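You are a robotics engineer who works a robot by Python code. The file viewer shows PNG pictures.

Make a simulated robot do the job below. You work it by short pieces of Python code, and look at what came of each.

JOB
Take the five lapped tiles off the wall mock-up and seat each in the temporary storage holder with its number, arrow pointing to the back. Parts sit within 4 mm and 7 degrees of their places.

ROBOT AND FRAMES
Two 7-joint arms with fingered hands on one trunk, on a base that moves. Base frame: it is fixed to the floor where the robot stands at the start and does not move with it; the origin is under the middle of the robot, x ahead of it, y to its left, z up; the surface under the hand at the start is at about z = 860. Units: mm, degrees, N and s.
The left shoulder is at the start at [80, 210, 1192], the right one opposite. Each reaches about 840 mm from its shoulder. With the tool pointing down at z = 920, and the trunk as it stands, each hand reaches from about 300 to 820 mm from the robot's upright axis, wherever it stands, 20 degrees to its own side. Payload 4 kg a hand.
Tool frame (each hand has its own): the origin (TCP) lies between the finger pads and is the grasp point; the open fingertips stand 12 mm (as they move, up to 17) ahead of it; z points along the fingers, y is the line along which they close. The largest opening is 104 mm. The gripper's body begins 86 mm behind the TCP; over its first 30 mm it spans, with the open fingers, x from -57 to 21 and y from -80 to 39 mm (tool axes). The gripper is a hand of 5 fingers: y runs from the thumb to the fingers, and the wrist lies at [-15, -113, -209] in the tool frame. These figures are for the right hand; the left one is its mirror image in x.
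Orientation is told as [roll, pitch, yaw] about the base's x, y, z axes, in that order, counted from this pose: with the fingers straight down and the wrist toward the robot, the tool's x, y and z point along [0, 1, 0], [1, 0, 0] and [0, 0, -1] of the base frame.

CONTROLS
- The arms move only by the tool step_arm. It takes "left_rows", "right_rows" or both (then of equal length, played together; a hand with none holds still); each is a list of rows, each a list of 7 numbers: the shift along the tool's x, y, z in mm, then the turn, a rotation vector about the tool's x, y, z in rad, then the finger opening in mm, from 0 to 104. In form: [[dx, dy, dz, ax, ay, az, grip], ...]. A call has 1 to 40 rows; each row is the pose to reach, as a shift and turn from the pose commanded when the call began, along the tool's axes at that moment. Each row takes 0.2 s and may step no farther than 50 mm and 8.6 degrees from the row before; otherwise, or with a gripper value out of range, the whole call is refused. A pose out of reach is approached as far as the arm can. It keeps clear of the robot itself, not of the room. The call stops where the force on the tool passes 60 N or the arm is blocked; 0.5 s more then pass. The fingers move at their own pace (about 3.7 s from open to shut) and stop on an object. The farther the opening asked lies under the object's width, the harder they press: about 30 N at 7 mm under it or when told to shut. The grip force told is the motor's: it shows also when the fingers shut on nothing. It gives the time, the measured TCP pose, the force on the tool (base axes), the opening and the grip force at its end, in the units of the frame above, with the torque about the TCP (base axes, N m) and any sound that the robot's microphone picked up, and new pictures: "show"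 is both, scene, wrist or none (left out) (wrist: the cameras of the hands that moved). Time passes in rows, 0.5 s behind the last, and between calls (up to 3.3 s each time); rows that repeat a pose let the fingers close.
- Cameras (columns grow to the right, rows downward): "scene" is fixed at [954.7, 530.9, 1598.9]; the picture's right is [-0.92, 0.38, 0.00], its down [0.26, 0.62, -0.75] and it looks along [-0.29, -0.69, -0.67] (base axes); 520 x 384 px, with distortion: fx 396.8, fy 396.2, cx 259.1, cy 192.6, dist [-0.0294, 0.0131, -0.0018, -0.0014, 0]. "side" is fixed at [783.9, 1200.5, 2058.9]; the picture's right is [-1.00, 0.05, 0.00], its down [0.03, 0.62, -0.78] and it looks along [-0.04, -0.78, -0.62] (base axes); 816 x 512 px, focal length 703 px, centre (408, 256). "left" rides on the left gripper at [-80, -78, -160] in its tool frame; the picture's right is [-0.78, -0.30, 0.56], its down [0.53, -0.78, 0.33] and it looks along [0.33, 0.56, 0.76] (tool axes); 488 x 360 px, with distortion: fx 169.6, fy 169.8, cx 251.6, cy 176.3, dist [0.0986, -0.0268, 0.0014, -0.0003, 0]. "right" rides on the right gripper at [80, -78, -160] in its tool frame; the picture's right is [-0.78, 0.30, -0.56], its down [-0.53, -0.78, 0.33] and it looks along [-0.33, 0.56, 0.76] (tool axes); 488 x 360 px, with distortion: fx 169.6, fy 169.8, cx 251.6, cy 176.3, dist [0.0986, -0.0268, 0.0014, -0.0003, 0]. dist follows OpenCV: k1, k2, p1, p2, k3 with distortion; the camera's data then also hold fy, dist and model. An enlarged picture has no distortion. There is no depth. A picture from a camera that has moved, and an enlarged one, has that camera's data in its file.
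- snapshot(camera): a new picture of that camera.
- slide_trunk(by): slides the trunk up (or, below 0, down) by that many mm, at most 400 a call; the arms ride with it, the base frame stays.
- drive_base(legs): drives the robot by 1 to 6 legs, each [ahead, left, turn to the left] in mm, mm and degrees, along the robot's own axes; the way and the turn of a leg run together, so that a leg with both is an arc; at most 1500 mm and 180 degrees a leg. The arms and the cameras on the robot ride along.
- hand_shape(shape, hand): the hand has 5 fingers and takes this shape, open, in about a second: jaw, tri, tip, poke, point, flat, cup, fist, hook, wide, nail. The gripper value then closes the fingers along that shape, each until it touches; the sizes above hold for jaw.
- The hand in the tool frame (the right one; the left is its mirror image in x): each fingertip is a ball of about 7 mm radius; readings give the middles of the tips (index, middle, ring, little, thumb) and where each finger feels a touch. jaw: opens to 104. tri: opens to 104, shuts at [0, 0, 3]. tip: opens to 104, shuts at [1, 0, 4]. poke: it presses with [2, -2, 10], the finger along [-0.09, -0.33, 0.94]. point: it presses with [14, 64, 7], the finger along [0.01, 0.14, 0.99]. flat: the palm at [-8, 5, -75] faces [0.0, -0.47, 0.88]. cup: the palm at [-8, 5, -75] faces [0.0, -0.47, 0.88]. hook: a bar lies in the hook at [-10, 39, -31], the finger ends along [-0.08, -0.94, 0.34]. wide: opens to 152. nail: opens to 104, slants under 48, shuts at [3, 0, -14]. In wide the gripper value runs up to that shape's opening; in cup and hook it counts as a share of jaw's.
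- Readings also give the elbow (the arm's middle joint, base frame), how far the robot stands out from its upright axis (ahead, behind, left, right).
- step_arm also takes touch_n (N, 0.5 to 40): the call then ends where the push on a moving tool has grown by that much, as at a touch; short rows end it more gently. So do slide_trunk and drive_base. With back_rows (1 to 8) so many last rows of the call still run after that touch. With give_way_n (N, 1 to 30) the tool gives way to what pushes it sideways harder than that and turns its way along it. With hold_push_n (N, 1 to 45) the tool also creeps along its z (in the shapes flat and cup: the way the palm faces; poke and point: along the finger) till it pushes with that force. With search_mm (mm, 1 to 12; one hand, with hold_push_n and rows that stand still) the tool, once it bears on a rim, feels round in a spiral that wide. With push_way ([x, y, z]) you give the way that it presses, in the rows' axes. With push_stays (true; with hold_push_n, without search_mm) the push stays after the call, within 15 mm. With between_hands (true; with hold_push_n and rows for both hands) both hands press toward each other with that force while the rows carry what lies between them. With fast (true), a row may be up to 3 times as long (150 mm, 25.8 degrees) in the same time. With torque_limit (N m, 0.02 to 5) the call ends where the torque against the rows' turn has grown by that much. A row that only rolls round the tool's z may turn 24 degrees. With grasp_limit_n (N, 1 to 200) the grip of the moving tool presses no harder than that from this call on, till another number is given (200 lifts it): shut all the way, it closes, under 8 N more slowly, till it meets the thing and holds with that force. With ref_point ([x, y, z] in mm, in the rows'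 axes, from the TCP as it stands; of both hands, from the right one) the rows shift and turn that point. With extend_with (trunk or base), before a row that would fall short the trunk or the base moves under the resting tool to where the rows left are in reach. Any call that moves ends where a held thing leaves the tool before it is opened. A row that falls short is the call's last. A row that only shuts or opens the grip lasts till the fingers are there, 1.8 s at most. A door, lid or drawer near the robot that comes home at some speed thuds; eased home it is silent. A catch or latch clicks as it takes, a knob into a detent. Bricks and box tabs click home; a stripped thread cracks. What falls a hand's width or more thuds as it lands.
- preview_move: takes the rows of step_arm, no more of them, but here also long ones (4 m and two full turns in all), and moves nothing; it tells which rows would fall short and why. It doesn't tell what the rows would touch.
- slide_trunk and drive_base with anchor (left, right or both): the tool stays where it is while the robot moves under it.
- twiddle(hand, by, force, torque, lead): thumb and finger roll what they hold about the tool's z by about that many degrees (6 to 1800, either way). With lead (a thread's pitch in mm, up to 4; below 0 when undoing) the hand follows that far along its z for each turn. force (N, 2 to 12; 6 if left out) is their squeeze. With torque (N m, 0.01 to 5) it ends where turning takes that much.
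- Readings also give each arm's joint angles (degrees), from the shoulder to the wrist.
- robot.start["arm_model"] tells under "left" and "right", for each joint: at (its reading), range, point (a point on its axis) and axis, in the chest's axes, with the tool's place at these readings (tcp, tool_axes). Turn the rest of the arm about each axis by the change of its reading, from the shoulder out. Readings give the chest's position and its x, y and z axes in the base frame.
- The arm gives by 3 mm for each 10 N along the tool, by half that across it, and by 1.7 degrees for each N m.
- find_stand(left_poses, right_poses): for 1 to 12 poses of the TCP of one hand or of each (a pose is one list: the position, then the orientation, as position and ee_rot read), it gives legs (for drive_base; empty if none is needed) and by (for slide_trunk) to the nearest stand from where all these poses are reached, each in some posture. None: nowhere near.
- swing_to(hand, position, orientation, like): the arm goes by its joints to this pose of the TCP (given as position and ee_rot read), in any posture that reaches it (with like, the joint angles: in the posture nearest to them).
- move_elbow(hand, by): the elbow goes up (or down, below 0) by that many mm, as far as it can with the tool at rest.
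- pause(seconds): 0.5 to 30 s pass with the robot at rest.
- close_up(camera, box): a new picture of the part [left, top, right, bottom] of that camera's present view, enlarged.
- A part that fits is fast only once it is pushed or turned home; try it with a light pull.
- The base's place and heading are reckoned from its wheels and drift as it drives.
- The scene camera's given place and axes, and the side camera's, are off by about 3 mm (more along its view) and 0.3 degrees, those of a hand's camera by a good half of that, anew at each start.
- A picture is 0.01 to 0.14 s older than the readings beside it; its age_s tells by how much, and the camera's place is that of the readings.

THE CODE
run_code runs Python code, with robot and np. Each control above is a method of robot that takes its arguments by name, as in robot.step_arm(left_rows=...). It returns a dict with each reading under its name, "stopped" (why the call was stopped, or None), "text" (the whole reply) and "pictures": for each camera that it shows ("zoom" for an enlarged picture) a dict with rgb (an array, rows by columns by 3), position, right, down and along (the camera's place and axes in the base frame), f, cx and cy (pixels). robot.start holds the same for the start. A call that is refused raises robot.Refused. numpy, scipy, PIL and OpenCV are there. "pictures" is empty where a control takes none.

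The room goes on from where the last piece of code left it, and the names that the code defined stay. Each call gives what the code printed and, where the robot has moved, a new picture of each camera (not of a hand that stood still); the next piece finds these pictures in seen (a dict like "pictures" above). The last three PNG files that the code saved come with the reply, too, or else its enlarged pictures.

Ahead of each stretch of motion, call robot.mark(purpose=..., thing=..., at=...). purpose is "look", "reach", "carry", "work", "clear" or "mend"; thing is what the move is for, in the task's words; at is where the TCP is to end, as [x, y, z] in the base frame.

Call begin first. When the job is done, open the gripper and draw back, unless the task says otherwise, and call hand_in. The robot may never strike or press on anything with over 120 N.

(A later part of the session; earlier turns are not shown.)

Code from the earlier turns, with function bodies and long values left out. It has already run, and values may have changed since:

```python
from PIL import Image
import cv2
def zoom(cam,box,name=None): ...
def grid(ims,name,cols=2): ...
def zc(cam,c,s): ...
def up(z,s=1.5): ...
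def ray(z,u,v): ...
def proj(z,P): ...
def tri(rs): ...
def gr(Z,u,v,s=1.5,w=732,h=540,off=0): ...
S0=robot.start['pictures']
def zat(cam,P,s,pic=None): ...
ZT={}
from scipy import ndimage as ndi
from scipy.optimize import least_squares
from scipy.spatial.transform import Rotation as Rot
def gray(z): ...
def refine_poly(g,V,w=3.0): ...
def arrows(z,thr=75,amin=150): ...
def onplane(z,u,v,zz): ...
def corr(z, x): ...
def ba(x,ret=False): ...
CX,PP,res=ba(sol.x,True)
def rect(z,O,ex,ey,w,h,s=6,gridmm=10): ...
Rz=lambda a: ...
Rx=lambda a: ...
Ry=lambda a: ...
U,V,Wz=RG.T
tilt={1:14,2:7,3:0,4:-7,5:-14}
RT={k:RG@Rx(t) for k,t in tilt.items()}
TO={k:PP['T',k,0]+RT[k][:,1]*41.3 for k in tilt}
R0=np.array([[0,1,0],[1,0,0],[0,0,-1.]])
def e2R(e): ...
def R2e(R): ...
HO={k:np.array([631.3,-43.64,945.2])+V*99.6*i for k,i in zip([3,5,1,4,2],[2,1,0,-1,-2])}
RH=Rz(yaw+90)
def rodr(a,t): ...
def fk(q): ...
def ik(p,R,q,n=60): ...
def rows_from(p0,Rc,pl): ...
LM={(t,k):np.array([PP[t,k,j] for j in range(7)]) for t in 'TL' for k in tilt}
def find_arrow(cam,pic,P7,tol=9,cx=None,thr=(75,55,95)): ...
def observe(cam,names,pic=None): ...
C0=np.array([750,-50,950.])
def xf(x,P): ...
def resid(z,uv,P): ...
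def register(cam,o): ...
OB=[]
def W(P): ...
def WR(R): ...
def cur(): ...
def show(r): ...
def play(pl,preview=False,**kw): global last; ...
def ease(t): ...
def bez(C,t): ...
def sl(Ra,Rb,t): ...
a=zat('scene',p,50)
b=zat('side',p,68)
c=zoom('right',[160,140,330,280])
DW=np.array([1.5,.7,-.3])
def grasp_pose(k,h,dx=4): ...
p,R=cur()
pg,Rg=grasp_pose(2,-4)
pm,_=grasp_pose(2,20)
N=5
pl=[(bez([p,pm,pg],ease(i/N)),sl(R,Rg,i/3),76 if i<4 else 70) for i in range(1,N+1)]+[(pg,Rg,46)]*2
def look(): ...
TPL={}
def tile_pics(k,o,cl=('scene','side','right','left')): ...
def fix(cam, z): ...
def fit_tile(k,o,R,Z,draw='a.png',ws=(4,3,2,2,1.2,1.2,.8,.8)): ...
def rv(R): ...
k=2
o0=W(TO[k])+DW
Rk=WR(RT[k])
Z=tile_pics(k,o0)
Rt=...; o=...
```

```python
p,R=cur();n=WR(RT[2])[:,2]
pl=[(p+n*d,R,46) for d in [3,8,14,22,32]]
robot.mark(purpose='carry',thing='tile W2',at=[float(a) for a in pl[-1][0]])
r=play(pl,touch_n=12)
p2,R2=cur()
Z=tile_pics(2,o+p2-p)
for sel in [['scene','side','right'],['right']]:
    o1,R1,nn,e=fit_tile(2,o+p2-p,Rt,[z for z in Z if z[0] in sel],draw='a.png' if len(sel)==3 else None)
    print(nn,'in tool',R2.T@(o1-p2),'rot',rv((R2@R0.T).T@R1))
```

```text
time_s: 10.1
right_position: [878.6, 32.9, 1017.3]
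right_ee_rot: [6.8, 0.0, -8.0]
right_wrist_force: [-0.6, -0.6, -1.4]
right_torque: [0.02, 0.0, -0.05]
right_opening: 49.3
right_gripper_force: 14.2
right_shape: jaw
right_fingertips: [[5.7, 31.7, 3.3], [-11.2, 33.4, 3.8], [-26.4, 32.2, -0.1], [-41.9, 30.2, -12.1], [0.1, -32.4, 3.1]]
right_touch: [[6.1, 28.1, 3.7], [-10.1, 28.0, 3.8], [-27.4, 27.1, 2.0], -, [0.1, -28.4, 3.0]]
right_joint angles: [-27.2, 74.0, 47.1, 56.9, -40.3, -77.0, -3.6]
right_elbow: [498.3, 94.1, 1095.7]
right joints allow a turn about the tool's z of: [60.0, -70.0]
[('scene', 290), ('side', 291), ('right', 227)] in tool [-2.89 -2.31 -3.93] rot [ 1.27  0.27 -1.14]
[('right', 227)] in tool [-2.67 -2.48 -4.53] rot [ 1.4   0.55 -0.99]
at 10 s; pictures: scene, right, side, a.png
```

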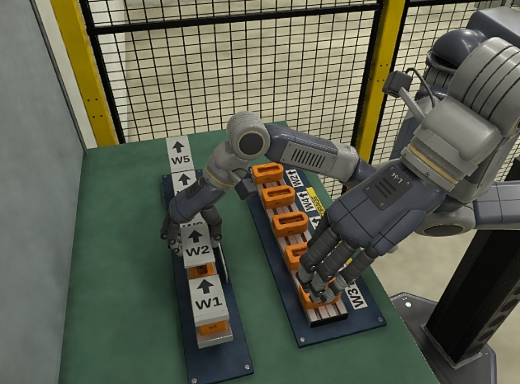

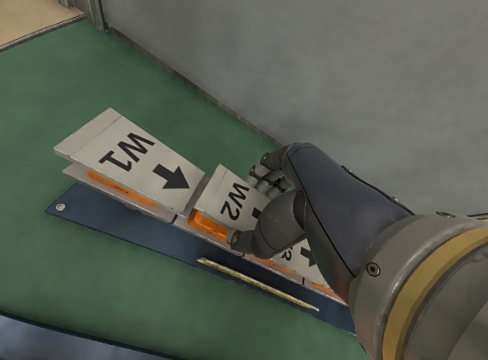

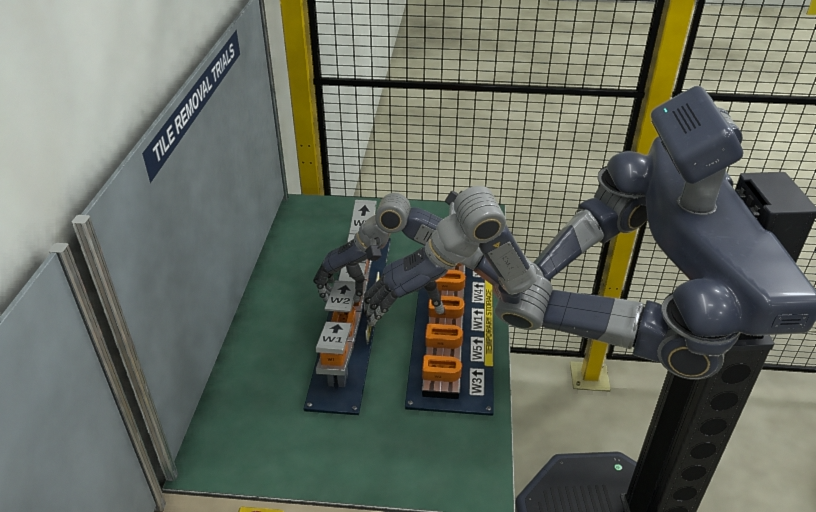

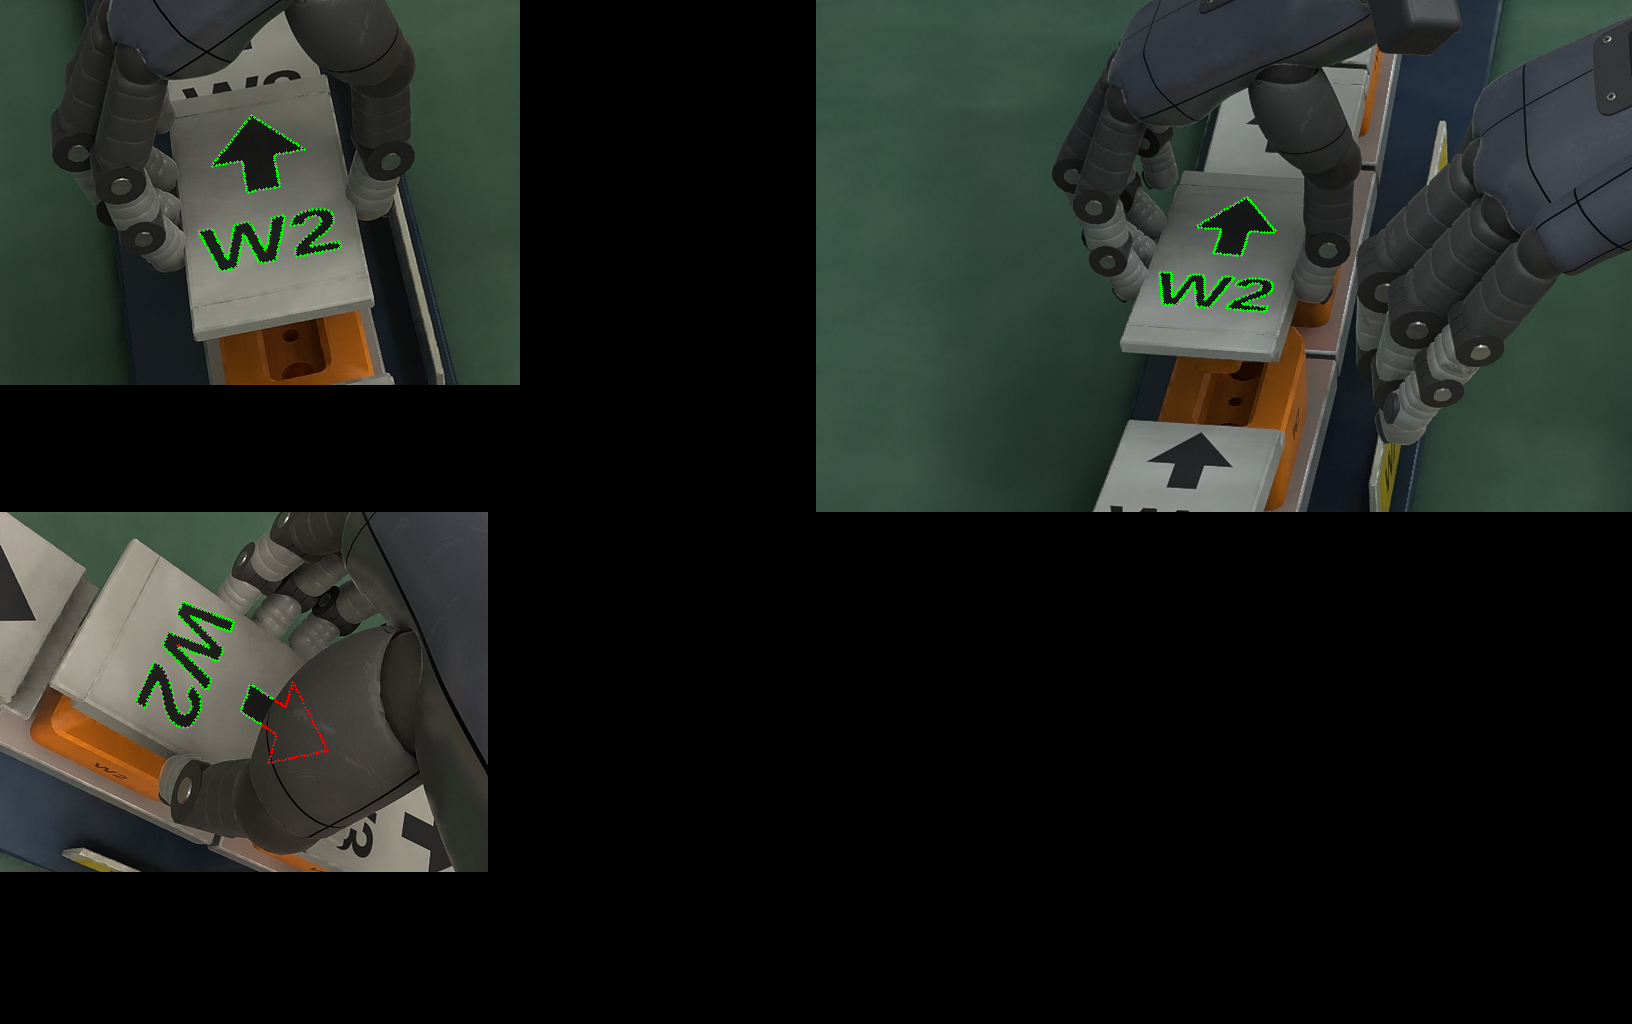

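```python
def inhand(o,Rt):
    p,R=cur();return R.T@(o-p),R.T@Rt
IH=inhand(o1,R1)
def tcp_for(o,Rt,ih):
    R=Rt@ih[1].T;return o-R@ih[0],R
DH=np.zeros(3)
def seat(k,h=0): return W(HO[k])+DH+np.array([0,0,h]),WR(RH)
onwall={1,3,4,5};placed=set()
def boxes():
    B=[]
    for j in tilt:
        R=WR(RT[j]);o=W(TO[j])+DW
        if j in onwall: B.append((o-6*R[:,2],R,np.array([28,58,6])))
        B.append((o-43*R[:,2],R,np.array([30,55,21])))
        o,R=seat(j)
        if j in placed: B.append((o-6*R[:,2],R,np.array([28,58,6])))
        B.append((o-37*R[:,2],R,np.array([24,42,15])))
    return B
TP=np.array([[x,y,-12] for x in(-28,0,28) for y in np.linspace(-58,58,7)]+[[x,y,-34] for x in(-9,9) for y in(-28,0,28)],float)
def clearance(pl,ih=None):
    out=[];prev=cur()
    for p,R,g in pl:
        m=1e9
        for t in(.33,.66,1):
            pp=prev[0]+(p-prev[0])*t;RR=sl(prev[1],R,t);y=max(g,50)/2+7.5
            F=np.array([[6,y,4],[-11,y,4],[-27,y,0],[-43,y,-13],[0,-y,3]])@RR.T+pp;rad=np.full(5,7.)
            if ih is not None:
                F=np.r_[F,(TP@ih[1].T+ih[0])@RR.T+pp];rad=np.r_[rad,np.zeros(len(TP))]
            for c,Rb,h in boxes(): m=min(m,(np.linalg.norm(np.maximum(abs((F-c)@Rb)-h,0),axis=1)-rad).min())
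        out.append(round(m));prev=(p,R)
    return out
def steps(pl):
    q=[cur()]+[(a,b) for a,b,c in pl]
    return round(max(np.linalg.norm(a[0]-b[0]) for a,b in zip(q,q[1:])),1),round(max(np.linalg.norm(rv(a[1].T@b[1])) for a,b in zip(q,q[1:])),1)
def trap(t,a=.25):
    t=float(np.clip(t,0,1));v=1/(1-a)
    return v*t*t/(2*a) if t<a else (1-v*(1-t)**2/(2*a) if t>1-a else v*(t-a/2))
def arc(C,s):
    ts=np.linspace(0,1,200);Q=np.array([bez(C,t) for t in ts]);L=np.r_[0,np.cumsum(np.linalg.norm(np.diff(Q,axis=0),axis=1))]
    return [bez(C,np.interp(x*L[-1],L,ts)) for x in s]
def carry_plan(k,h=24,N=17,upv=70):
    p,R=cur();pe,Re=tcp_for(*seat(k,h),IH);n=WR(RT[k])[:,2]
    C=[p,p+n*upv,p+n*upv*.6-U*110,pe+[0,0,70],pe]
    ts=np.arange(1,N+1)/N
    return [(q,sl(R,Re,trap((t-.06)/.9,.22)),46) for q,t in zip(arc(C,ease(ts)),ts)]
pl=carry_plan(2);print(clearance(pl,IH),steps(pl),[int(a[0][2]) for a in pl]);pv=play(pl,True);print(pv)
assert pv.startswith('every') and min(clearance(pl,IH))>=10
robot.mark(purpose='carry',thing='tile W2',at=[float(a) for a in tcp_for(*seat(2),IH)[0]])
r=play(pl);print(pl[-1][0],R2e(pl[-1][1]))
def measure(k):
    global IH,Z
    p,R=cur();o=p+R@IH[0];Rt=R@IH[1];Z=tile_pics(k,o,('scene','side','right'))
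    for sel in [['scene','side'],['right']]:
        try:
            o1,R1,nn,e=fit_tile(k,o,Rt,[z for z in Z if z[0] in sel],draw='a.png' if len(sel)==2 else 'b.png')
        except Exception as ex: print(sel,ex);continue
        os_,Rs_=seat(k)
        print(nn,'in tool',R.T@(o1-p),'rot',rv((R@R0.T).T@R1),'| to seat',Rs_.T@(o1-os_),rv(Rs_.T@R1))
    IH=inhand(o1,R1)
measure(2)
```

```text
[20, 23, 28, 35, 40, 46, 56, 63, 69, 78, 70, 61, 49, 38, 26, 16, 12] (np.float64(40.4), np.float64(7.7)) [1021, 1031, 1045, 1055, 1058, 1057, 1053, 1048, 1041, 1033, 1024, 1014, 1003, 991, 979, 969, 965]
every row is in reach
right fingertips at the last pose, as now bent (base frame): [[599.0, -203.0, 961.0], [616.0, -204.0, 962.0], [632.0, -206.0, 966.0], [646.0, -211.0, 978.0], [597.0, -268.0, 961.0]]
time_s: 14.0
right_position: [601.4, -235.0, 963.1]
right_ee_rot: [-1.3, -1.0, 83.2]
right_wrist_force: [-0.5, 0.2, -1.0]
right_torque: [0.01, -0.01, 0.0]
right_opening: 49.2
right_gripper_force: 14.2
right_shape: jaw
right_fingertips: [[5.7, 31.7, 3.3], [-11.2, 33.4, 3.8], [-26.4, 32.2, -0.1], [-41.9, 30.2, -12.1], [0.1, -32.4, 3.1]]
right_touch: [[6.3, 27.3, 3.7], [-11.0, 28.6, 3.4], [-26.8, 26.7, 1.2], -, [0.4, -27.7, 3.5]]
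right_joint angles: [7.1, 101.1, 109.6, 73.4, -92.3, -110.2, -159.5]
right_elbow: [544.7, -69.1, 1255.6]
right joints allow a turn about the tool's z of: [100.0, -20.0]
[ 602.49 -235.82  965.42] [-1.36 -0.53 83.07]
[('scene', 17), ('side', 4)] in tool [-31.63  82.27 -70.17] rot [-10.4    5.25  19.4 ] | to seat [ 84.72 -24.54  89.45] [-11.96   4.37  20.37]
[('right', 220)] in tool [-4.69 -2.08 -2.4 ] rot [ 1.26  0.3  -0.83] | to seat [ 1.1  -0.86 19.59] [-0.08 -0.72  0.3 ]
at 14 s; pictures: scene, right, side, a.png, b.png
```

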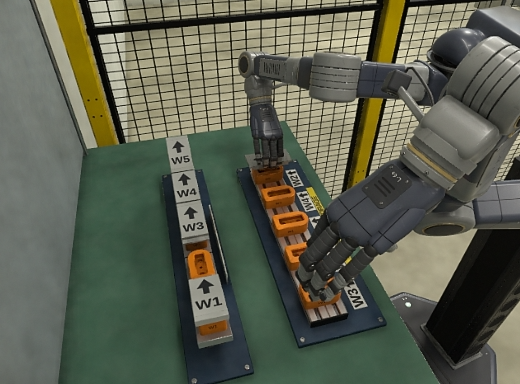

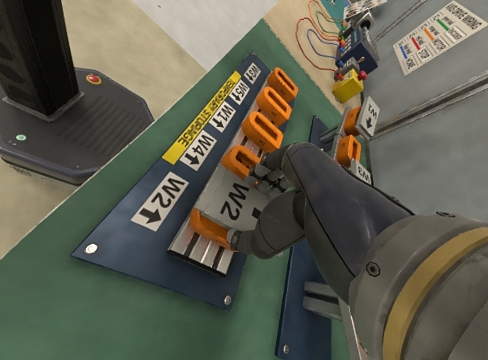

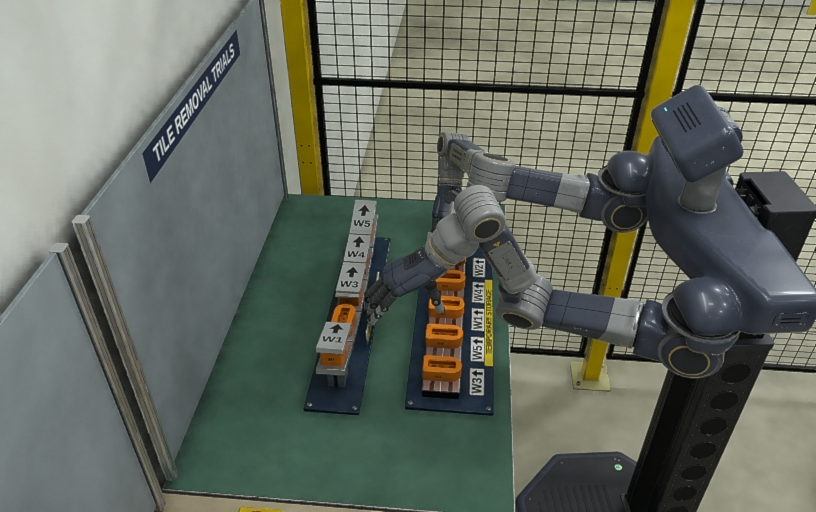

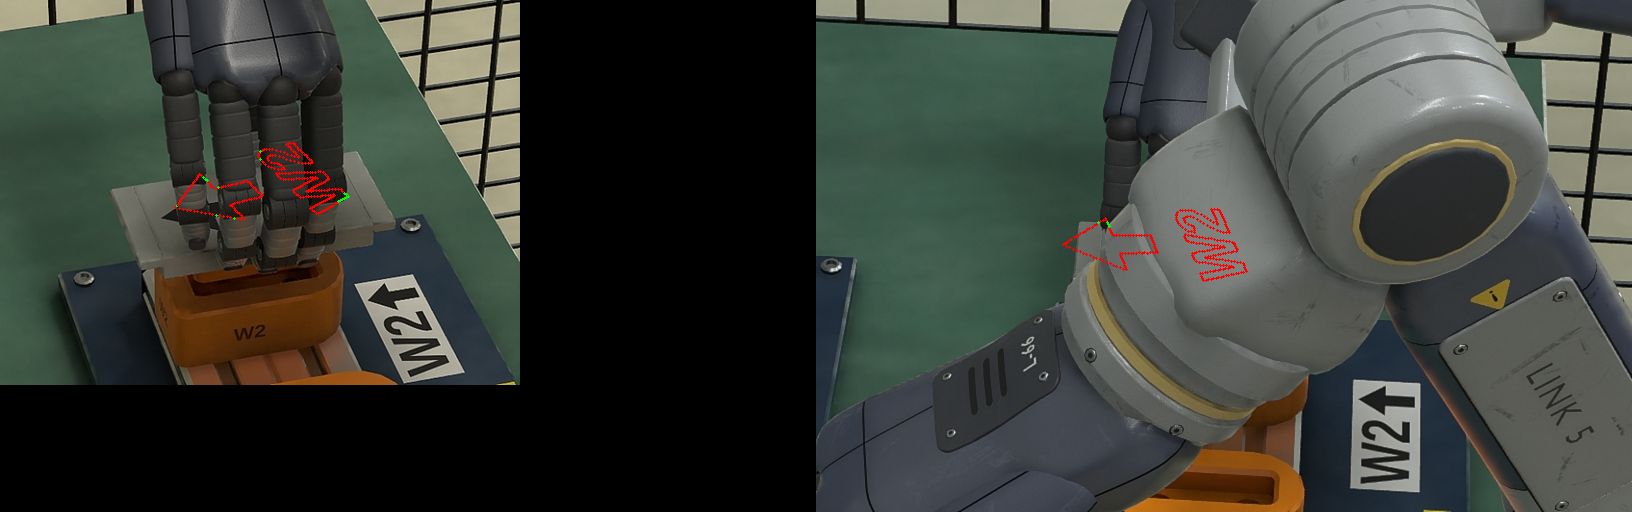

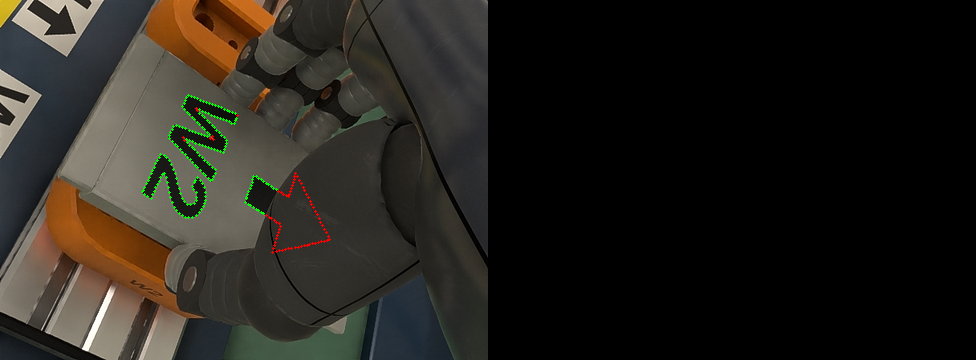

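```python
def camR(z):
    u,_,vt=np.linalg.svd(np.c_[z['right'],z['down'],z['along']]);return u@vt
Rs=e2R(robot.start['right_ee_rot']);print('start cam in tool',Rs.T@(S0['right']['position']-robot.start['right_position']))
CR=Rs.T@camR(S0['right']);print(CR.T.round(4).tolist())
CT=np.array([80,-78,-160.])
def tcp_cam():
    z=robot.snapshot(camera='right')['pictures']['right'];R=camR(z)@CR.T;return z['position']-R@CT,R
pc,Rc=tcp_cam();print('tcp by camera',pc,R2e(Rc),'reading',cur()[0])
o=observe('right',[n for n in LM if n[0]=='L' or n[1] in onwall]);OB.append(('right',o))
x,e=register('right',o);print(list(o),x,e)
print('seat by camera',xf(x,HO[2]),'planned',seat(2)[0])
p,R=cur();ot=p+R@IH[0];Rt=R@IH[1];Rh=Rot.from_rotvec(np.radians(x[3:])).as_matrix()@RH
print('tile in holder frame',Rh.T@(ot-xf(x,HO[2])),rv(Rh.T@Rt))
z=fix('right',zoom('right',[120,110,340,290]));im=up(z,2.5)
def dr(im,z,P,c,s=2.5): cv2.polylines(im,[np.round(((proj(z,P)+.5)*s-.5)*16).astype(np.int32)],True,c,1,cv2.LINE_AA,4)
rc=lambda a,b,h:np.array([[a,b,h],[a,-b,h],[-a,-b,h],[-a,b,h]])
for j in tilt:
    dr(im,z,rc(9.5,29.2,-24)@Rh.T+xf(x,HO[j]),(0,255,255));dr(im,z,rc(24,42,-24)@Rh.T+xf(x,HO[j]),(0,0,255))
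dr(im,z,rc(28,57.5,-1)@Rt.T+ot,(0,255,0));dr(im,z,rc(8.3,28,-34)@Rt.T+ot,(255,0,0))
Image.fromarray(im).save('a.png')
```

```text
start cam in tool [  80.32  -77.34 -160.83]
[[-0.7759, 0.2936, -0.5584], [-0.5337, -0.7774, 0.3328], [-0.3364, 0.5563, 0.7599]]
tcp by camera [ 600.85 -235.76  963.56] [-1.29 -0.96 83.43] reading [ 601.4 -235.   963.1]
[('T', 1), ('L', 1), ('L', 2), ('L', 3), ('L', 4), ('L', 5)] [-2.06 -2.62 -1.93  0.06  0.06  0.11] 0.04326455240845587
seat by camera [ 602.16 -243.84  943.2 ] planned [ 604.73 -238.63  945.98]
tile in holder frame [ 6.63 -2.7  22.36] [-0.09 -0.66  0.18]
at 14 s; pictures: a.png
```

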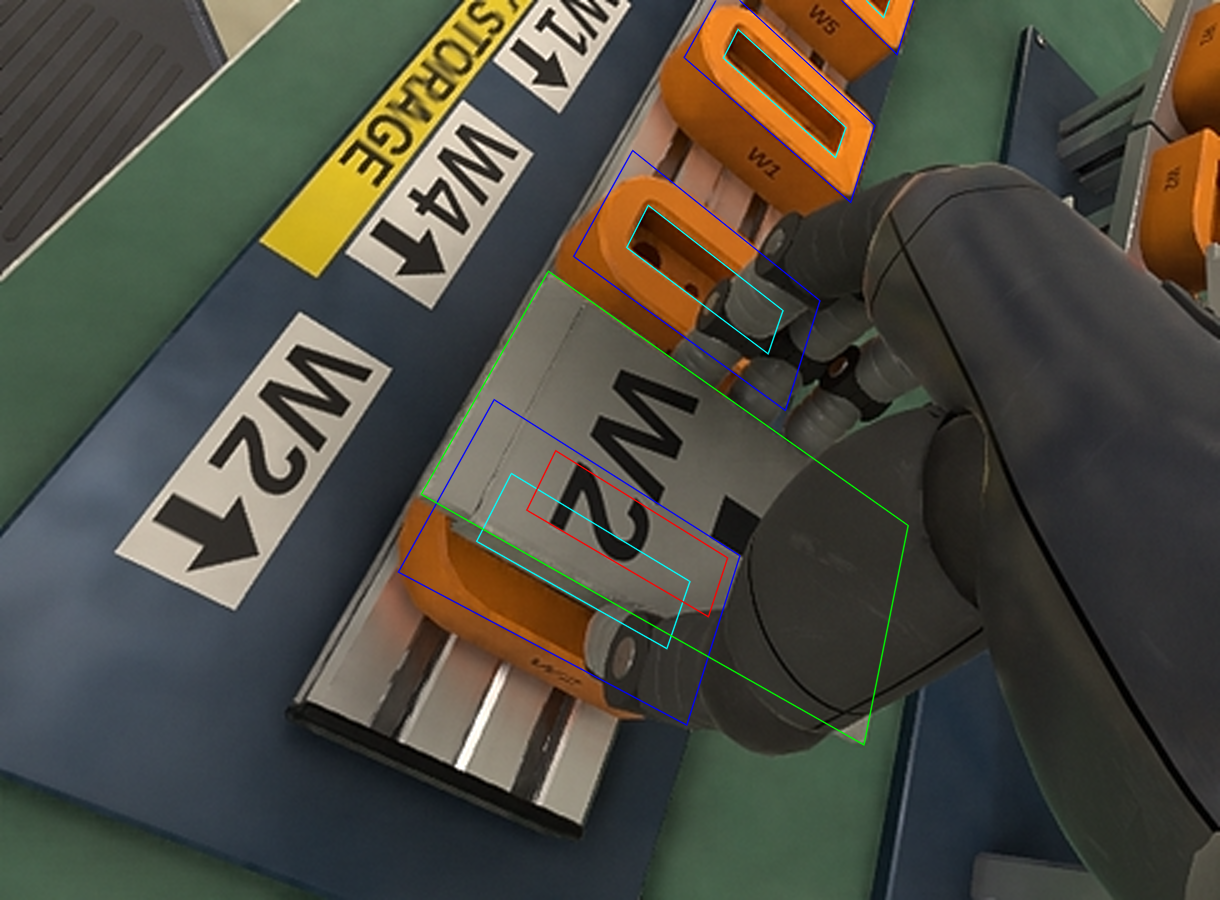

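```python
def to_map(x,o,Rt):
    Rm=Rot.from_rotvec(np.radians(x[3:6])).as_matrix();return Rm.T@(o-x[:3]-C0)+C0,Rm.T@Rt
om,Rm=to_map(x,ot,Rt)
z=corr(zat('scene',om,43),CX['scene']);im=up(z,3)
dr(im,z,rc(28,57.5,-1)@Rm.T+om,(0,255,0),3);dr(im,z,rc(28,47.5,-12)@Rm.T+om,(255,255,0),3)
dr(im,z,rc(9.5,29.2,-24)@RH.T+HO[2],(0,255,255),3);dr(im,z,rc(8.3,28,-34)@Rm.T+om,(255,0,0),3)
dr(im,z,((LM['T',2]-TO[2])@RT[2])@Rm.T+om,(255,0,255),3)
Image.fromarray(im[300:1150,200:1350]).save('a.png')
```

```text
at 14 s; pictures: a.png
```

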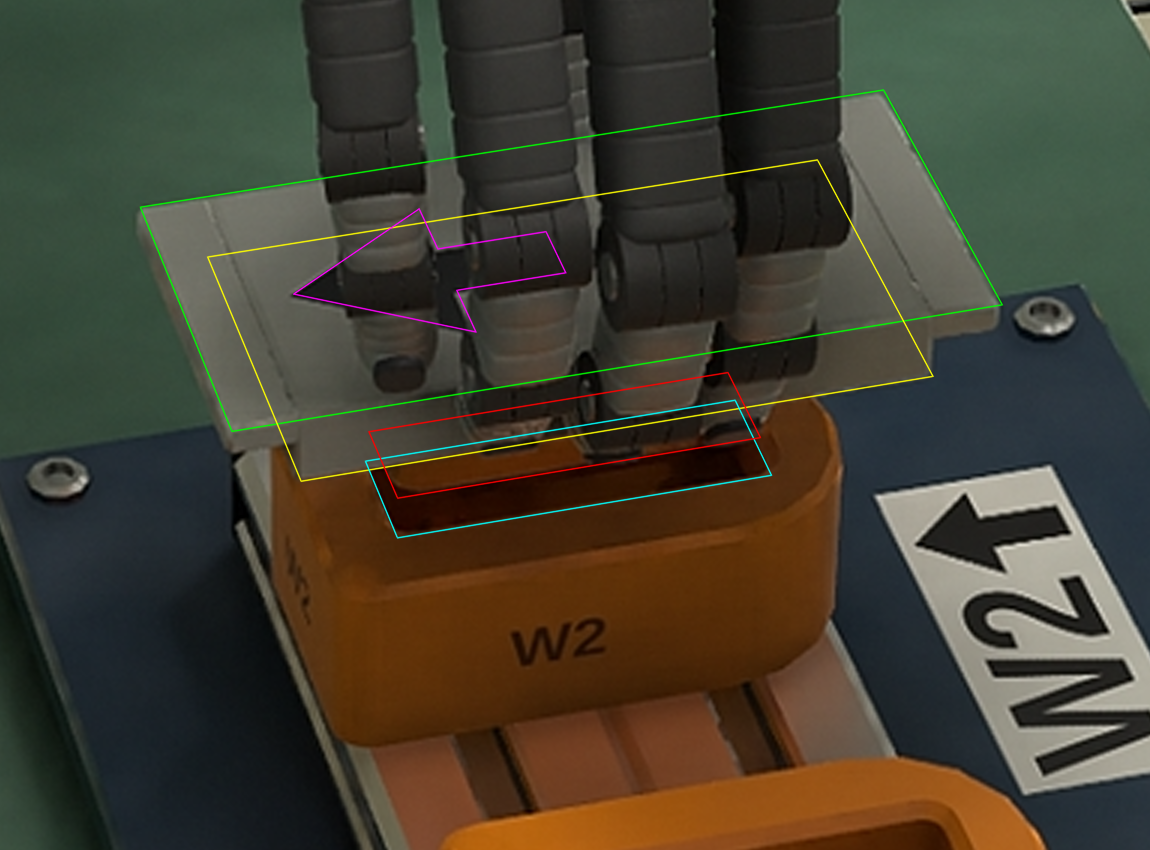

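```python
def seat_cam(k,x,h=0):
    Rh=Rot.from_rotvec(np.radians(x[3:6])).as_matrix()@RH;return xf(x,HO[k])+Rh[:,2]*h,Rh
def insert(k,x,hs):
    pl=[(*tcp_for(*seat_cam(k,x,h),IH),46) for h in hs]
    robot.mark(purpose='carry',thing=f'tile W{k}',at=[float(a) for a in tcp_for(*seat_cam(k,x),IH)[0]])
    return play(pl,touch_n=5)
def measure(k):
    global IH,x
    p,R=cur();o=p+R@IH[0];Rt=R@IH[1];Z=tile_pics(k,o,('right',))
    ot,Rt,nn,e=fit_tile(k,o,Rt,Z,draw='b.png');IH=inhand(ot,Rt)
    ob=observe('right',[n for n in LM if n[0]=='L']);x,e=register('right',ob)
    os_,Rh=seat_cam(k,x)
    print(nn,list(ob),x,round(e,3),'\nin tool',IH[0],rv((R@R0.T).T@Rt),'\ntile in holder frame',Rh.T@(ot-os_),rv(Rh.T@Rt),'seat vs plan',os_-seat(k)[0])
    om,Rm=to_map(x,ot,Rt);ims=[]
    for cam,s in(('scene',43),('side',68)):
        z=corr(zat(cam,om,s),CX[cam]);im=up(z,2)
        dr(im,z,rc(28,47.5,-1)@Rm.T+om,(0,255,0),2);dr(im,z,rc(28,47.5,-12)@Rm.T+om,(255,255,0),2)
        dr(im,z,((LM['T',k]-TO[k])@RT[k])@Rm.T+om,(255,0,255),2)
        H,Wd=im.shape[:2];ims.append(im[H//2-300:H//2+380,Wd//2-400:Wd//2+400])
    grid(ims,'a.png')
r=insert(2,x,[18,15,10,5,1,-3])
measure(2)
```

```text
time_s: 16.2
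right_position: [597.6, -241.1, 940.6]
right_ee_rot: [-1.1, -0.4, 83.3]
right_wrist_force: [-0.8, 1.7, 0.6]
right_torque: [0.05, -0.01, 0.04]
right_opening: 49.4
right_gripper_force: 15.2
right_shape: jaw
right_fingertips: [[5.4, 33.2, 4.1], [-11.2, 33.4, 3.8], [-27.2, 32.0, 0.4], [-41.9, 30.2, -12.1], [1.5, -33.1, 2.9]]
right_touch: [[5.8, 27.3, 3.1], [-10.6, 27.6, 4.2], [-27.0, 26.4, 0.8], -, [0.5, -27.8, 2.8]]
right_joint angles: [10.3, 102.6, 117.2, 72.4, -97.6, -103.8, -160.3]
right_elbow: [543.1, -80.9, 1266.7]
right joints allow a turn about the tool's z of: [80.0, -20.0]
stopped in row 6 (right hand): the force on the tool changed by as much as was asked; the commanded pose now lies on the row's line, as far along as the tool got
[('right', 218)] [('L', 1), ('L', 2), ('L', 3), ('L', 4), ('L', 5)] [-0.95 -1.88 -1.59  0.11  0.13 -0.01] 0.042 
in tool [-4.78 -2.27 -3.89] [ 1.3   0.44 -1.55] 
tile in holder frame [-1.25  0.69  1.  ] [ 0.06  0.12 -0.32] seat vs plan [-1.88 -4.15 -2.41]
at 16 s; pictures: scene, right, side, b.png, a.png
```

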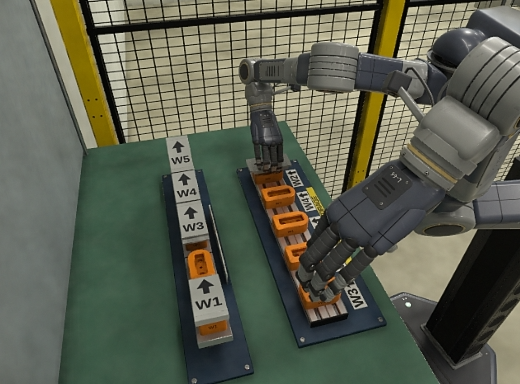

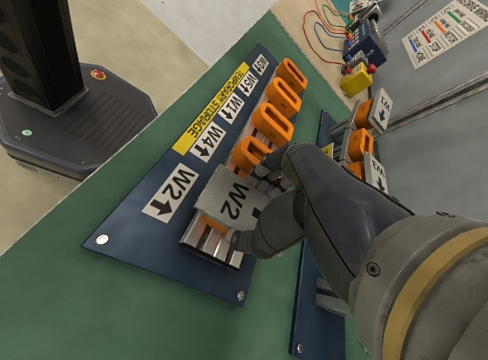

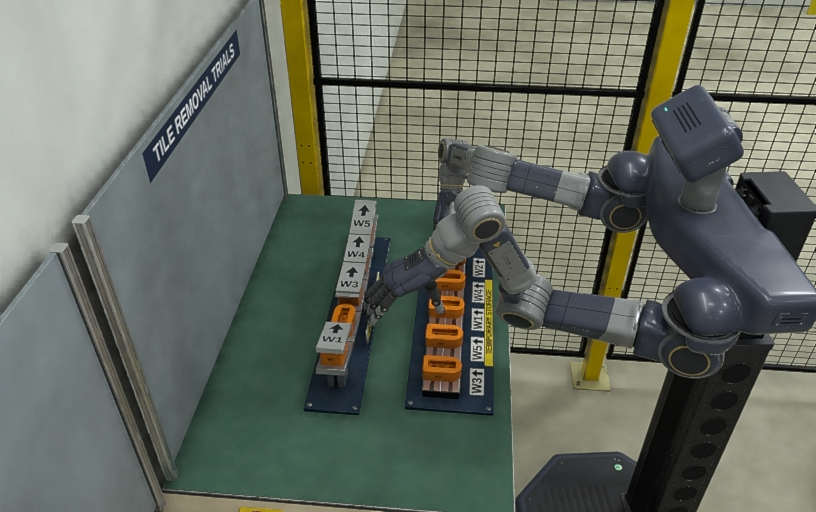

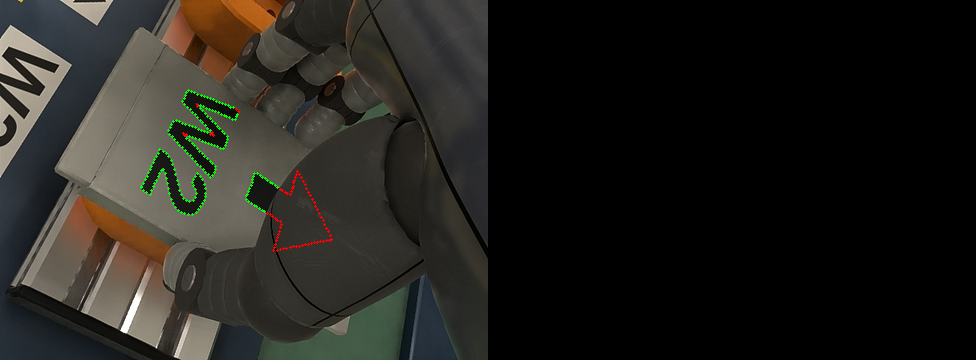

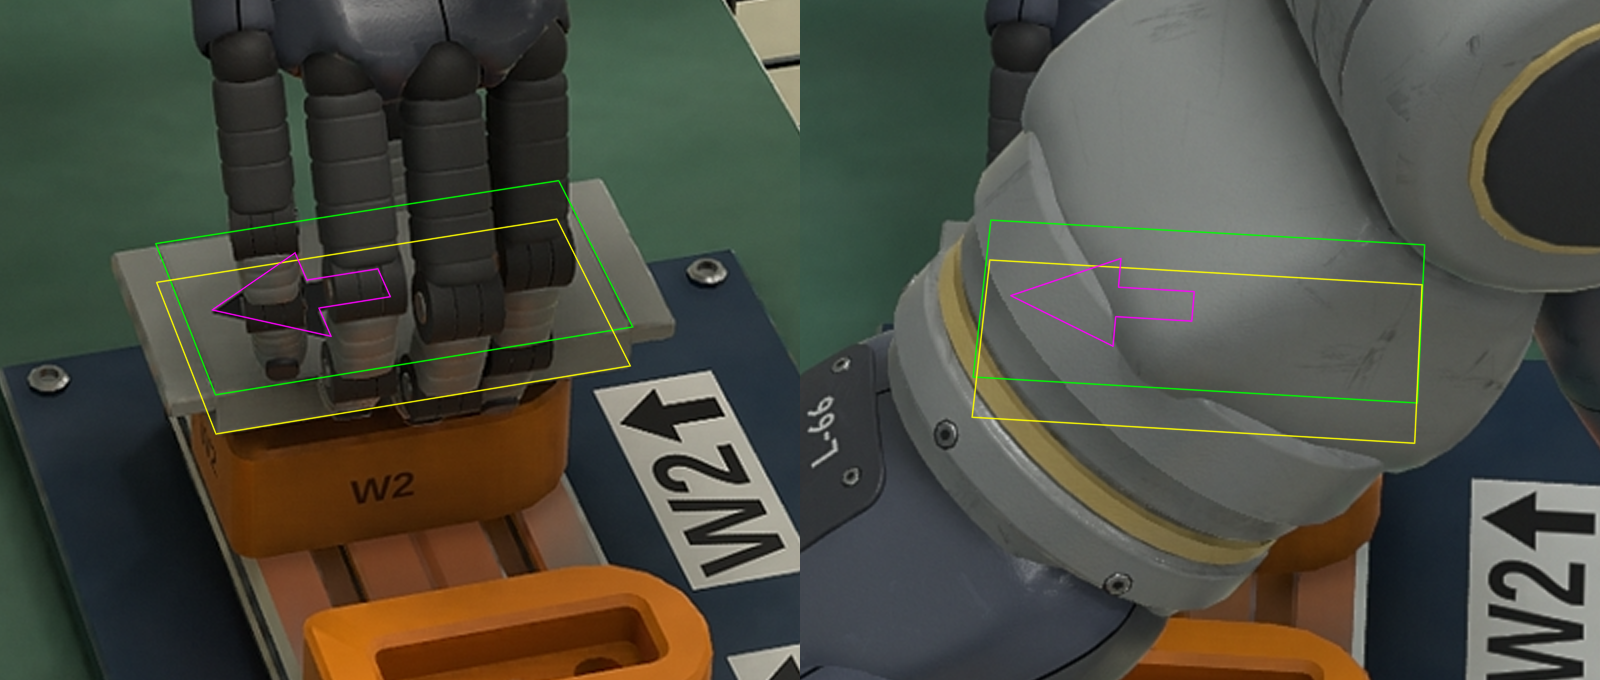

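```python
def release(k,h=(6,18,34)):
    p,R=cur();pl=[(p,R,70)]+[(p+[0,0,d],R,70) for d in h]
    robot.mark(purpose='clear',thing=f'tile W{k}',at=[float(a) for a in pl[-1][0]])
    r=play(pl);placed.add(k);return r
def reach(k,N=16,h=26):
    p,R=cur();pe,Re=grasp_pose(k,h);n=WR(RT[k])[:,2]
    C=[p,p+[0,0,50]+U*30,pe+n*45-U*90,pe+n*55,pe];ts=np.arange(1,N+1)/N
    pl=[(q,sl(R,Re,trap(t/.95,.22)),76) for q,t in zip(arc(C,ease(ts)),ts)]
    cl=clearance(pl);pv=play(pl,True);print(cl,steps(pl),pv)
    assert pv.startswith('every') and min(cl)>=10
    robot.mark(purpose='reach',thing=f'tile W{k}',at=[float(a) for a in grasp_pose(k,-4)[0]])
    r=play(pl);print('aim',pe,R2e(Re));return r
def locate(k):
    global GT
    o0=W(TO[k])+DW;Rk=WR(RT[k]);Z=tile_pics(k,o0,('right',))
    o,Rt,nn,e=fit_tile(k,o0,Rk,Z,draw='b.png')
    print(nn,'shift',Rk.T@(o-o0),'rot',rv(Rk.T@Rt),'tcp cam-reading',tcp_cam()[0]-cur()[0]);GT=(o,Rk)
def check(k,cl=('scene','side'),draw='a.png'):
    o0=W(HO[k])+DW;Rk=WR(RH);o,Rt,nn,e=fit_tile(k,o0,Rk,tile_pics(k,o0,cl),draw=draw,ws=(2,2,1.2,1.2,.8,.8))
    print('stored',k,nn,'shift',Rk.T@(o-o0),'rot',rv(Rk.T@Rt))
r=release(2);assert not r['stopped']
r=reach(5);locate(5);check(2,('scene',))
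```

```text
time_s: 18.8
right_position: [596.5, -240.8, 976.7]
right_ee_rot: [-1.0, -0.3, 83.2]
right_wrist_force: [-0.3, -0.3, 0.6]
right_torque: [0.0, -0.02, 0.0]
right_opening: 70.6
right_gripper_force: 0.1
right_shape: jaw
right_fingertips: [[6.6, 42.0, 4.8], [-11.5, 41.3, 3.7], [-28.3, 41.7, 0.3], [-43.1, 42.8, -13.0], [0.0, -43.7, 3.2]]
right_joint angles: [9.0, 106.2, 114.1, 73.4, -99.0, -107.3, -159.0]
right_elbow: [536.0, -74.2, 1283.2]
right joints allow a turn about the tool's z of: [40.0, -20.0]
[24, 27, 34, 43, 54, 65, 71, 57, 51, 49, 50, 47, 38, 29, 23, 21] (np.float64(27.6), np.float64(7.7)) every row is in reach
right fingertips at the last pose, as now bent (base frame): [[875.0, -276.0, 1028.0], [873.0, -292.0, 1032.0], [871.0, -308.0, 1040.0], [870.0, -319.0, 1057.0], [790.0, -270.0, 1030.0]]
time_s: 22.4
right_position: [831.8, -274.8, 1032.9]
right_ee_rot: [-13.9, -0.3, -8.2]
right_wrist_force: [0.2, -0.1, -0.5]
right_torque: [0.0, 0.02, -0.01]
right_opening: 76.4
right_gripper_force: 0.0
right_shape: jaw
right_fingertips: [[7.1, 45.4, 4.1], [-10.6, 45.1, 4.2], [-27.9, 44.6, 0.2], [-42.6, 47.2, -14.6], [0.5, -46.7, 2.8]]
right_joint angles: [-9.3, 98.8, 94.1, 59.1, -81.3, -55.3, -51.8]
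right_elbow: [539.4, 17.5, 1239.9]
right joints allow a turn about the tool's z of: [90.0, -60.0]
aim [ 832.4  -273.52 1033.44] [-14.01   0.05  -7.93]
[('right', 281)] shift [ 0.88 -1.78 -1.  ] rot [0.11 0.13 0.06] tcp cam-reading [ 1.64 -0.82  2.12]
stored 2 [('scene', 285)] shift [-2.02  0.58 -0.45] rot [-0.09  0.07  0.01]
at 22 s; pictures: scene, right, side, b.png, a.png
```

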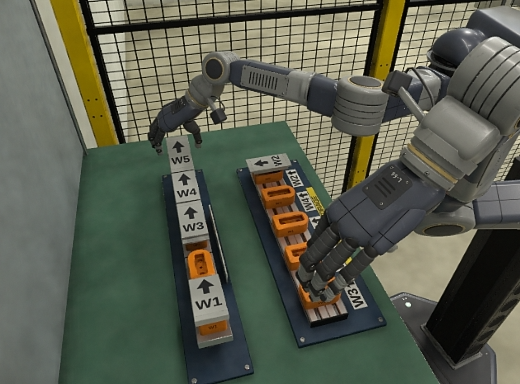

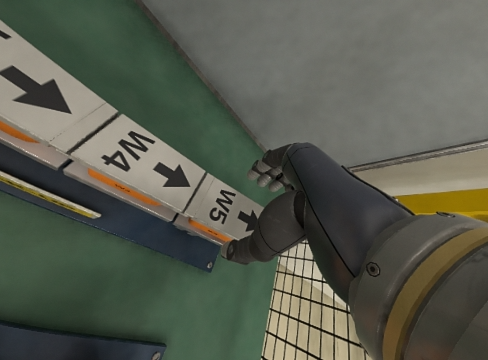

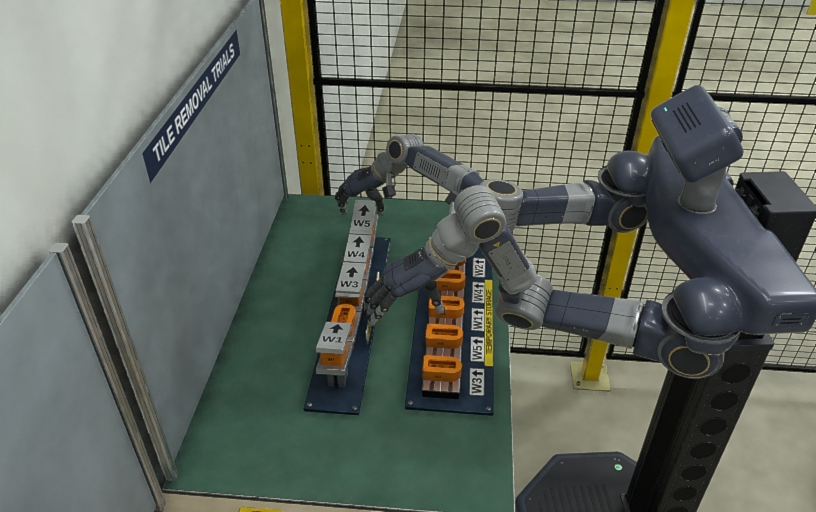

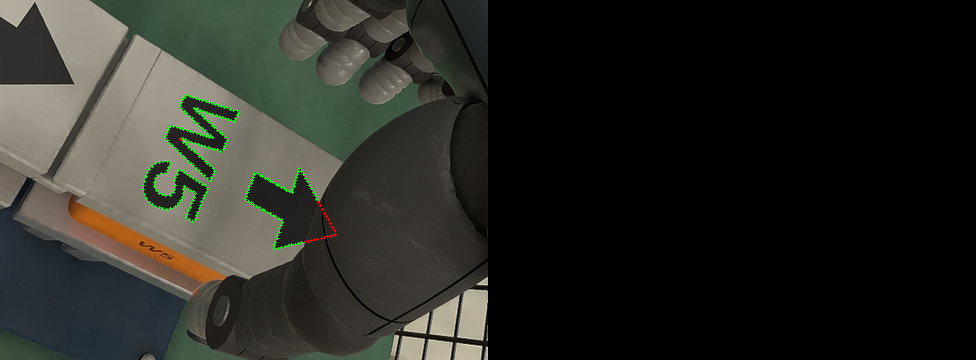

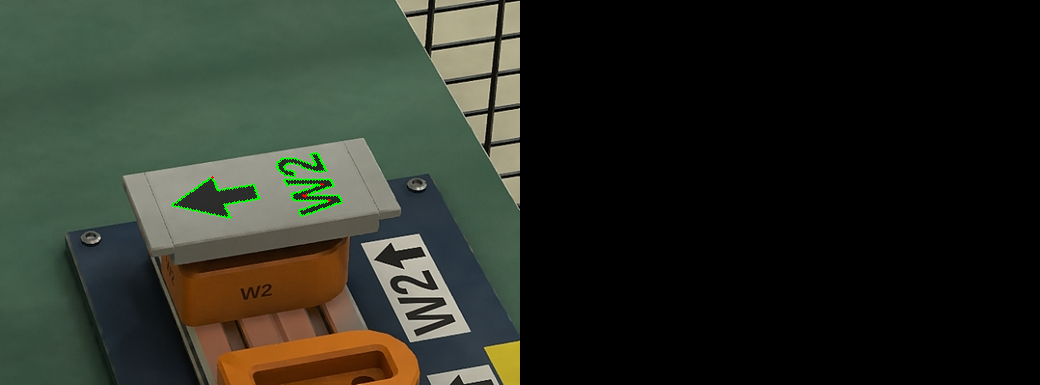

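```python
cur=tcp_cam
def grip(k):
    o,Rk=GT;p,R=cur();Rg=Rk@R0
    pg=o-Rg@np.array([-4,-1.1,-3.3]);pm=pg+Rk[:,2]*18;N=4
    pl=[(bez([p,pm,pg],ease(i/N)),sl(R,Rg,i/3),76 if i<3 else 70) for i in range(1,N+1)]+[(pg,Rg,46)]
    r=play(pl,grasp_limit_n=20);hold(k,o,Rk);return r
def hold(k,o=None,Rt=None):
    global IH
    p,R=cur()
    if o is None: o=p+R@IH[0];Rt=R@IH[1]
    o,Rt,nn,e=fit_tile(k,o,Rt,tile_pics(k,o,('right',)),draw='b.png');IH=inhand(o,Rt)
    a=rv((R@R0.T).T@Rt);print(nn,'in tool',IH[0],a)
    assert nn[0][1]>120 and np.linalg.norm(IH[0]-[-4,-1.1,-3.3])<3.5 and abs(a).max()<5
def lift(k):
    p,R=cur();n=WR(RT[k])[:,2]
    pl=[(p+n*d,R,46) for d in [3,8,13,18,23]]
    robot.mark(purpose='carry',thing=f'tile W{k}',at=[float(a) for a in pl[-1][0]])
    r=play(pl,touch_n=12);assert not r['stopped'];onwall.discard(k);hold(k);return r
r=grip(5);assert not r['stopped'] and r['right_gripper_force']>8
r=lift(5)
```

```text
time_s: 24.8
right_position: [832.5, -280.1, 1000.0]
right_ee_rot: [-14.3, 0.2, -8.0]
right_wrist_force: [-0.4, 0.3, -0.9]
right_torque: [-0.01, 0.05, 0.04]
right_opening: 48.1
right_gripper_force: 15.1
right_shape: jaw
right_fingertips: [[4.7, 33.2, 3.9], [-11.0, 32.9, 3.5], [-28.0, 32.8, -0.1], [-42.3, 30.2, -12.2], [1.3, -31.8, 3.0]]
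right_touch: [[6.7, 29.1, 4.0], [-10.0, 28.2, 4.4], [-28.3, 27.2, -0.4], -, [1.3, -27.6, 3.1]]
right_joint angles: [-8.4, 96.2, 96.7, 58.8, -80.0, -52.1, -53.5]
right_elbow: [546.1, 15.6, 1229.0]
right joints allow a turn about the tool's z of: [90.0, -60.0]
[('right', 233)] in tool [-5.54 -0.88 -4.85] [ 0.32  0.14 -1.94]
time_s: 26.2
right_position: [834.3, -276.3, 1024.3]
right_ee_rot: [-14.3, 0.1, -8.1]
right_wrist_force: [-0.6, -0.9, -1.5]
right_torque: [0.04, 0.02, -0.02]
right_opening: 49.2
right_gripper_force: 13.9
right_shape: jaw
right_fingertips: [[5.9, 32.7, 4.4], [-11.0, 32.9, 3.5], [-27.0, 32.6, -0.2], [-43.0, 29.0, -12.7], [0.7, -33.3, 2.6]]
right_touch: [[5.7, 28.3, 3.8], [-11.1, 28.1, 4.3], [-26.7, 28.3, 0.3], -, [-0.2, -27.6, 2.9]]
right_joint angles: [-9.2, 98.0, 94.5, 58.6, -81.5, -54.6, -51.6]
right_elbow: [541.4, 15.2, 1233.7]
right joints allow a turn about the tool's z of: [90.0, -60.0]
[('right', 234)] in tool [-5.66 -0.97 -4.53] [ 0.59  0.38 -0.75]
at 26 s; pictures: scene, right, side, b.png
```

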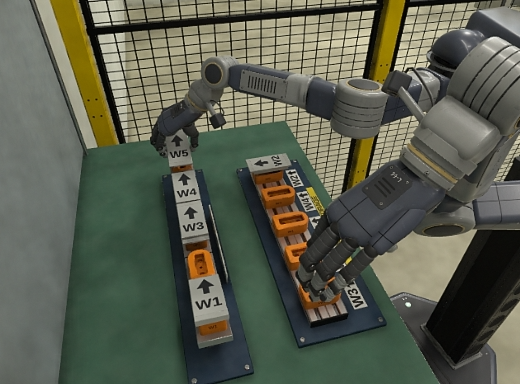

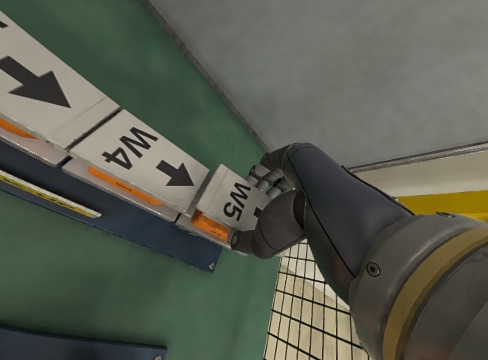

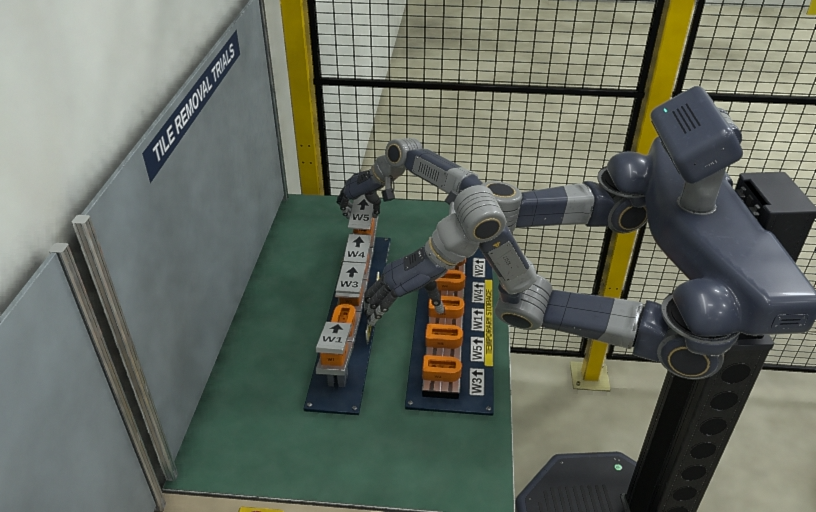

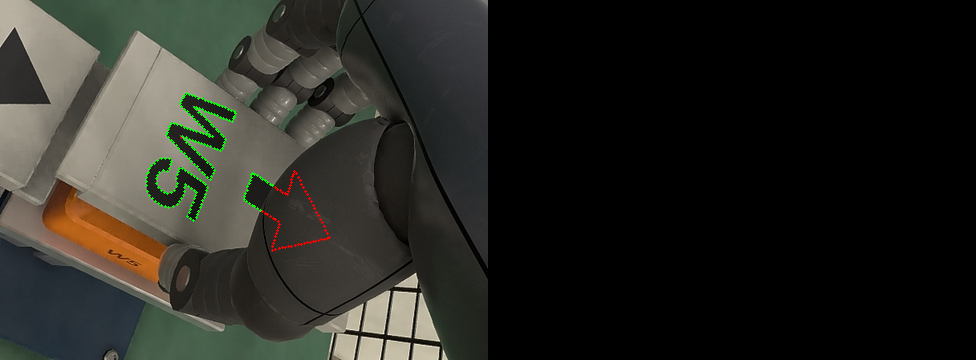

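```python
DH=np.array([-1.2,-3,-1.5])
def carry(k,N=17,h=24,upv=70):
    pl=carry_plan(k,h,N,upv);cl=clearance(pl,IH);pv=play(pl,True);print(cl,steps(pl),pv.split('\n')[0])
    assert pv.startswith('every') and min(cl)>=9
    robot.mark(purpose='carry',thing=f'tile W{k}',at=[float(a) for a in tcp_for(*seat(k),IH)[0]])
    r=play(pl);print('aim',pl[-1][0],R2e(pl[-1][1]));assert not r['stopped'];measure(k)
carry(5,N=18)
```

```text
[10, 16, 22, 26, 31, 42, 51, 61, 70, 78, 77, 69, 59, 47, 36, 24, 15, 12] (np.float64(37.9), np.float64(7.2)) every row is in reach
time_s: 30.8
right_position: [637.9, 58.2, 964.5]
right_ee_rot: [-0.4, -0.3, 82.9]
right_wrist_force: [1.5, -0.5, -0.9]
right_torque: [-0.02, 0.01, -0.03]
right_opening: 48.9
right_gripper_force: 13.3
right_shape: jaw
right_fingertips: [[5.9, 32.7, 4.4], [-9.6, 33.7, 3.5], [-27.0, 32.6, -0.2], [-43.0, 29.0, -12.7], [0.7, -33.3, 2.6]]
right_touch: [[6.0, 27.6, 3.9], [-9.7, 27.7, 4.2], [-27.5, 28.2, -0.3], -, [-0.2, -28.2, 3.4]]
right_joint angles: [-43.4, 101.0, 104.5, 93.3, -72.1, -99.6, -131.6]
right_elbow: [450.5, 166.4, 1257.1]
right joints allow a turn about the tool's z of: [0.0, -30.0]
aim [639.31  56.   963.86] [-0.54 -0.37 82.83]
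[('right', 233)] [('L', 1), ('L', 3), ('L', 5)] [-0.91 -2.05 -1.78  0.01  0.01  0.09] 0.026 
in tool [-5.48 -0.94 -4.36] [ 0.99  0.24 -0.62] 
tile in holder frame [ 1.23  0.76 24.42] [0.65 0.16 0.29] seat vs plan [-0.81 -1.51 -0.98]
at 31 s; pictures: scene, right, side, b.png, a.png
```

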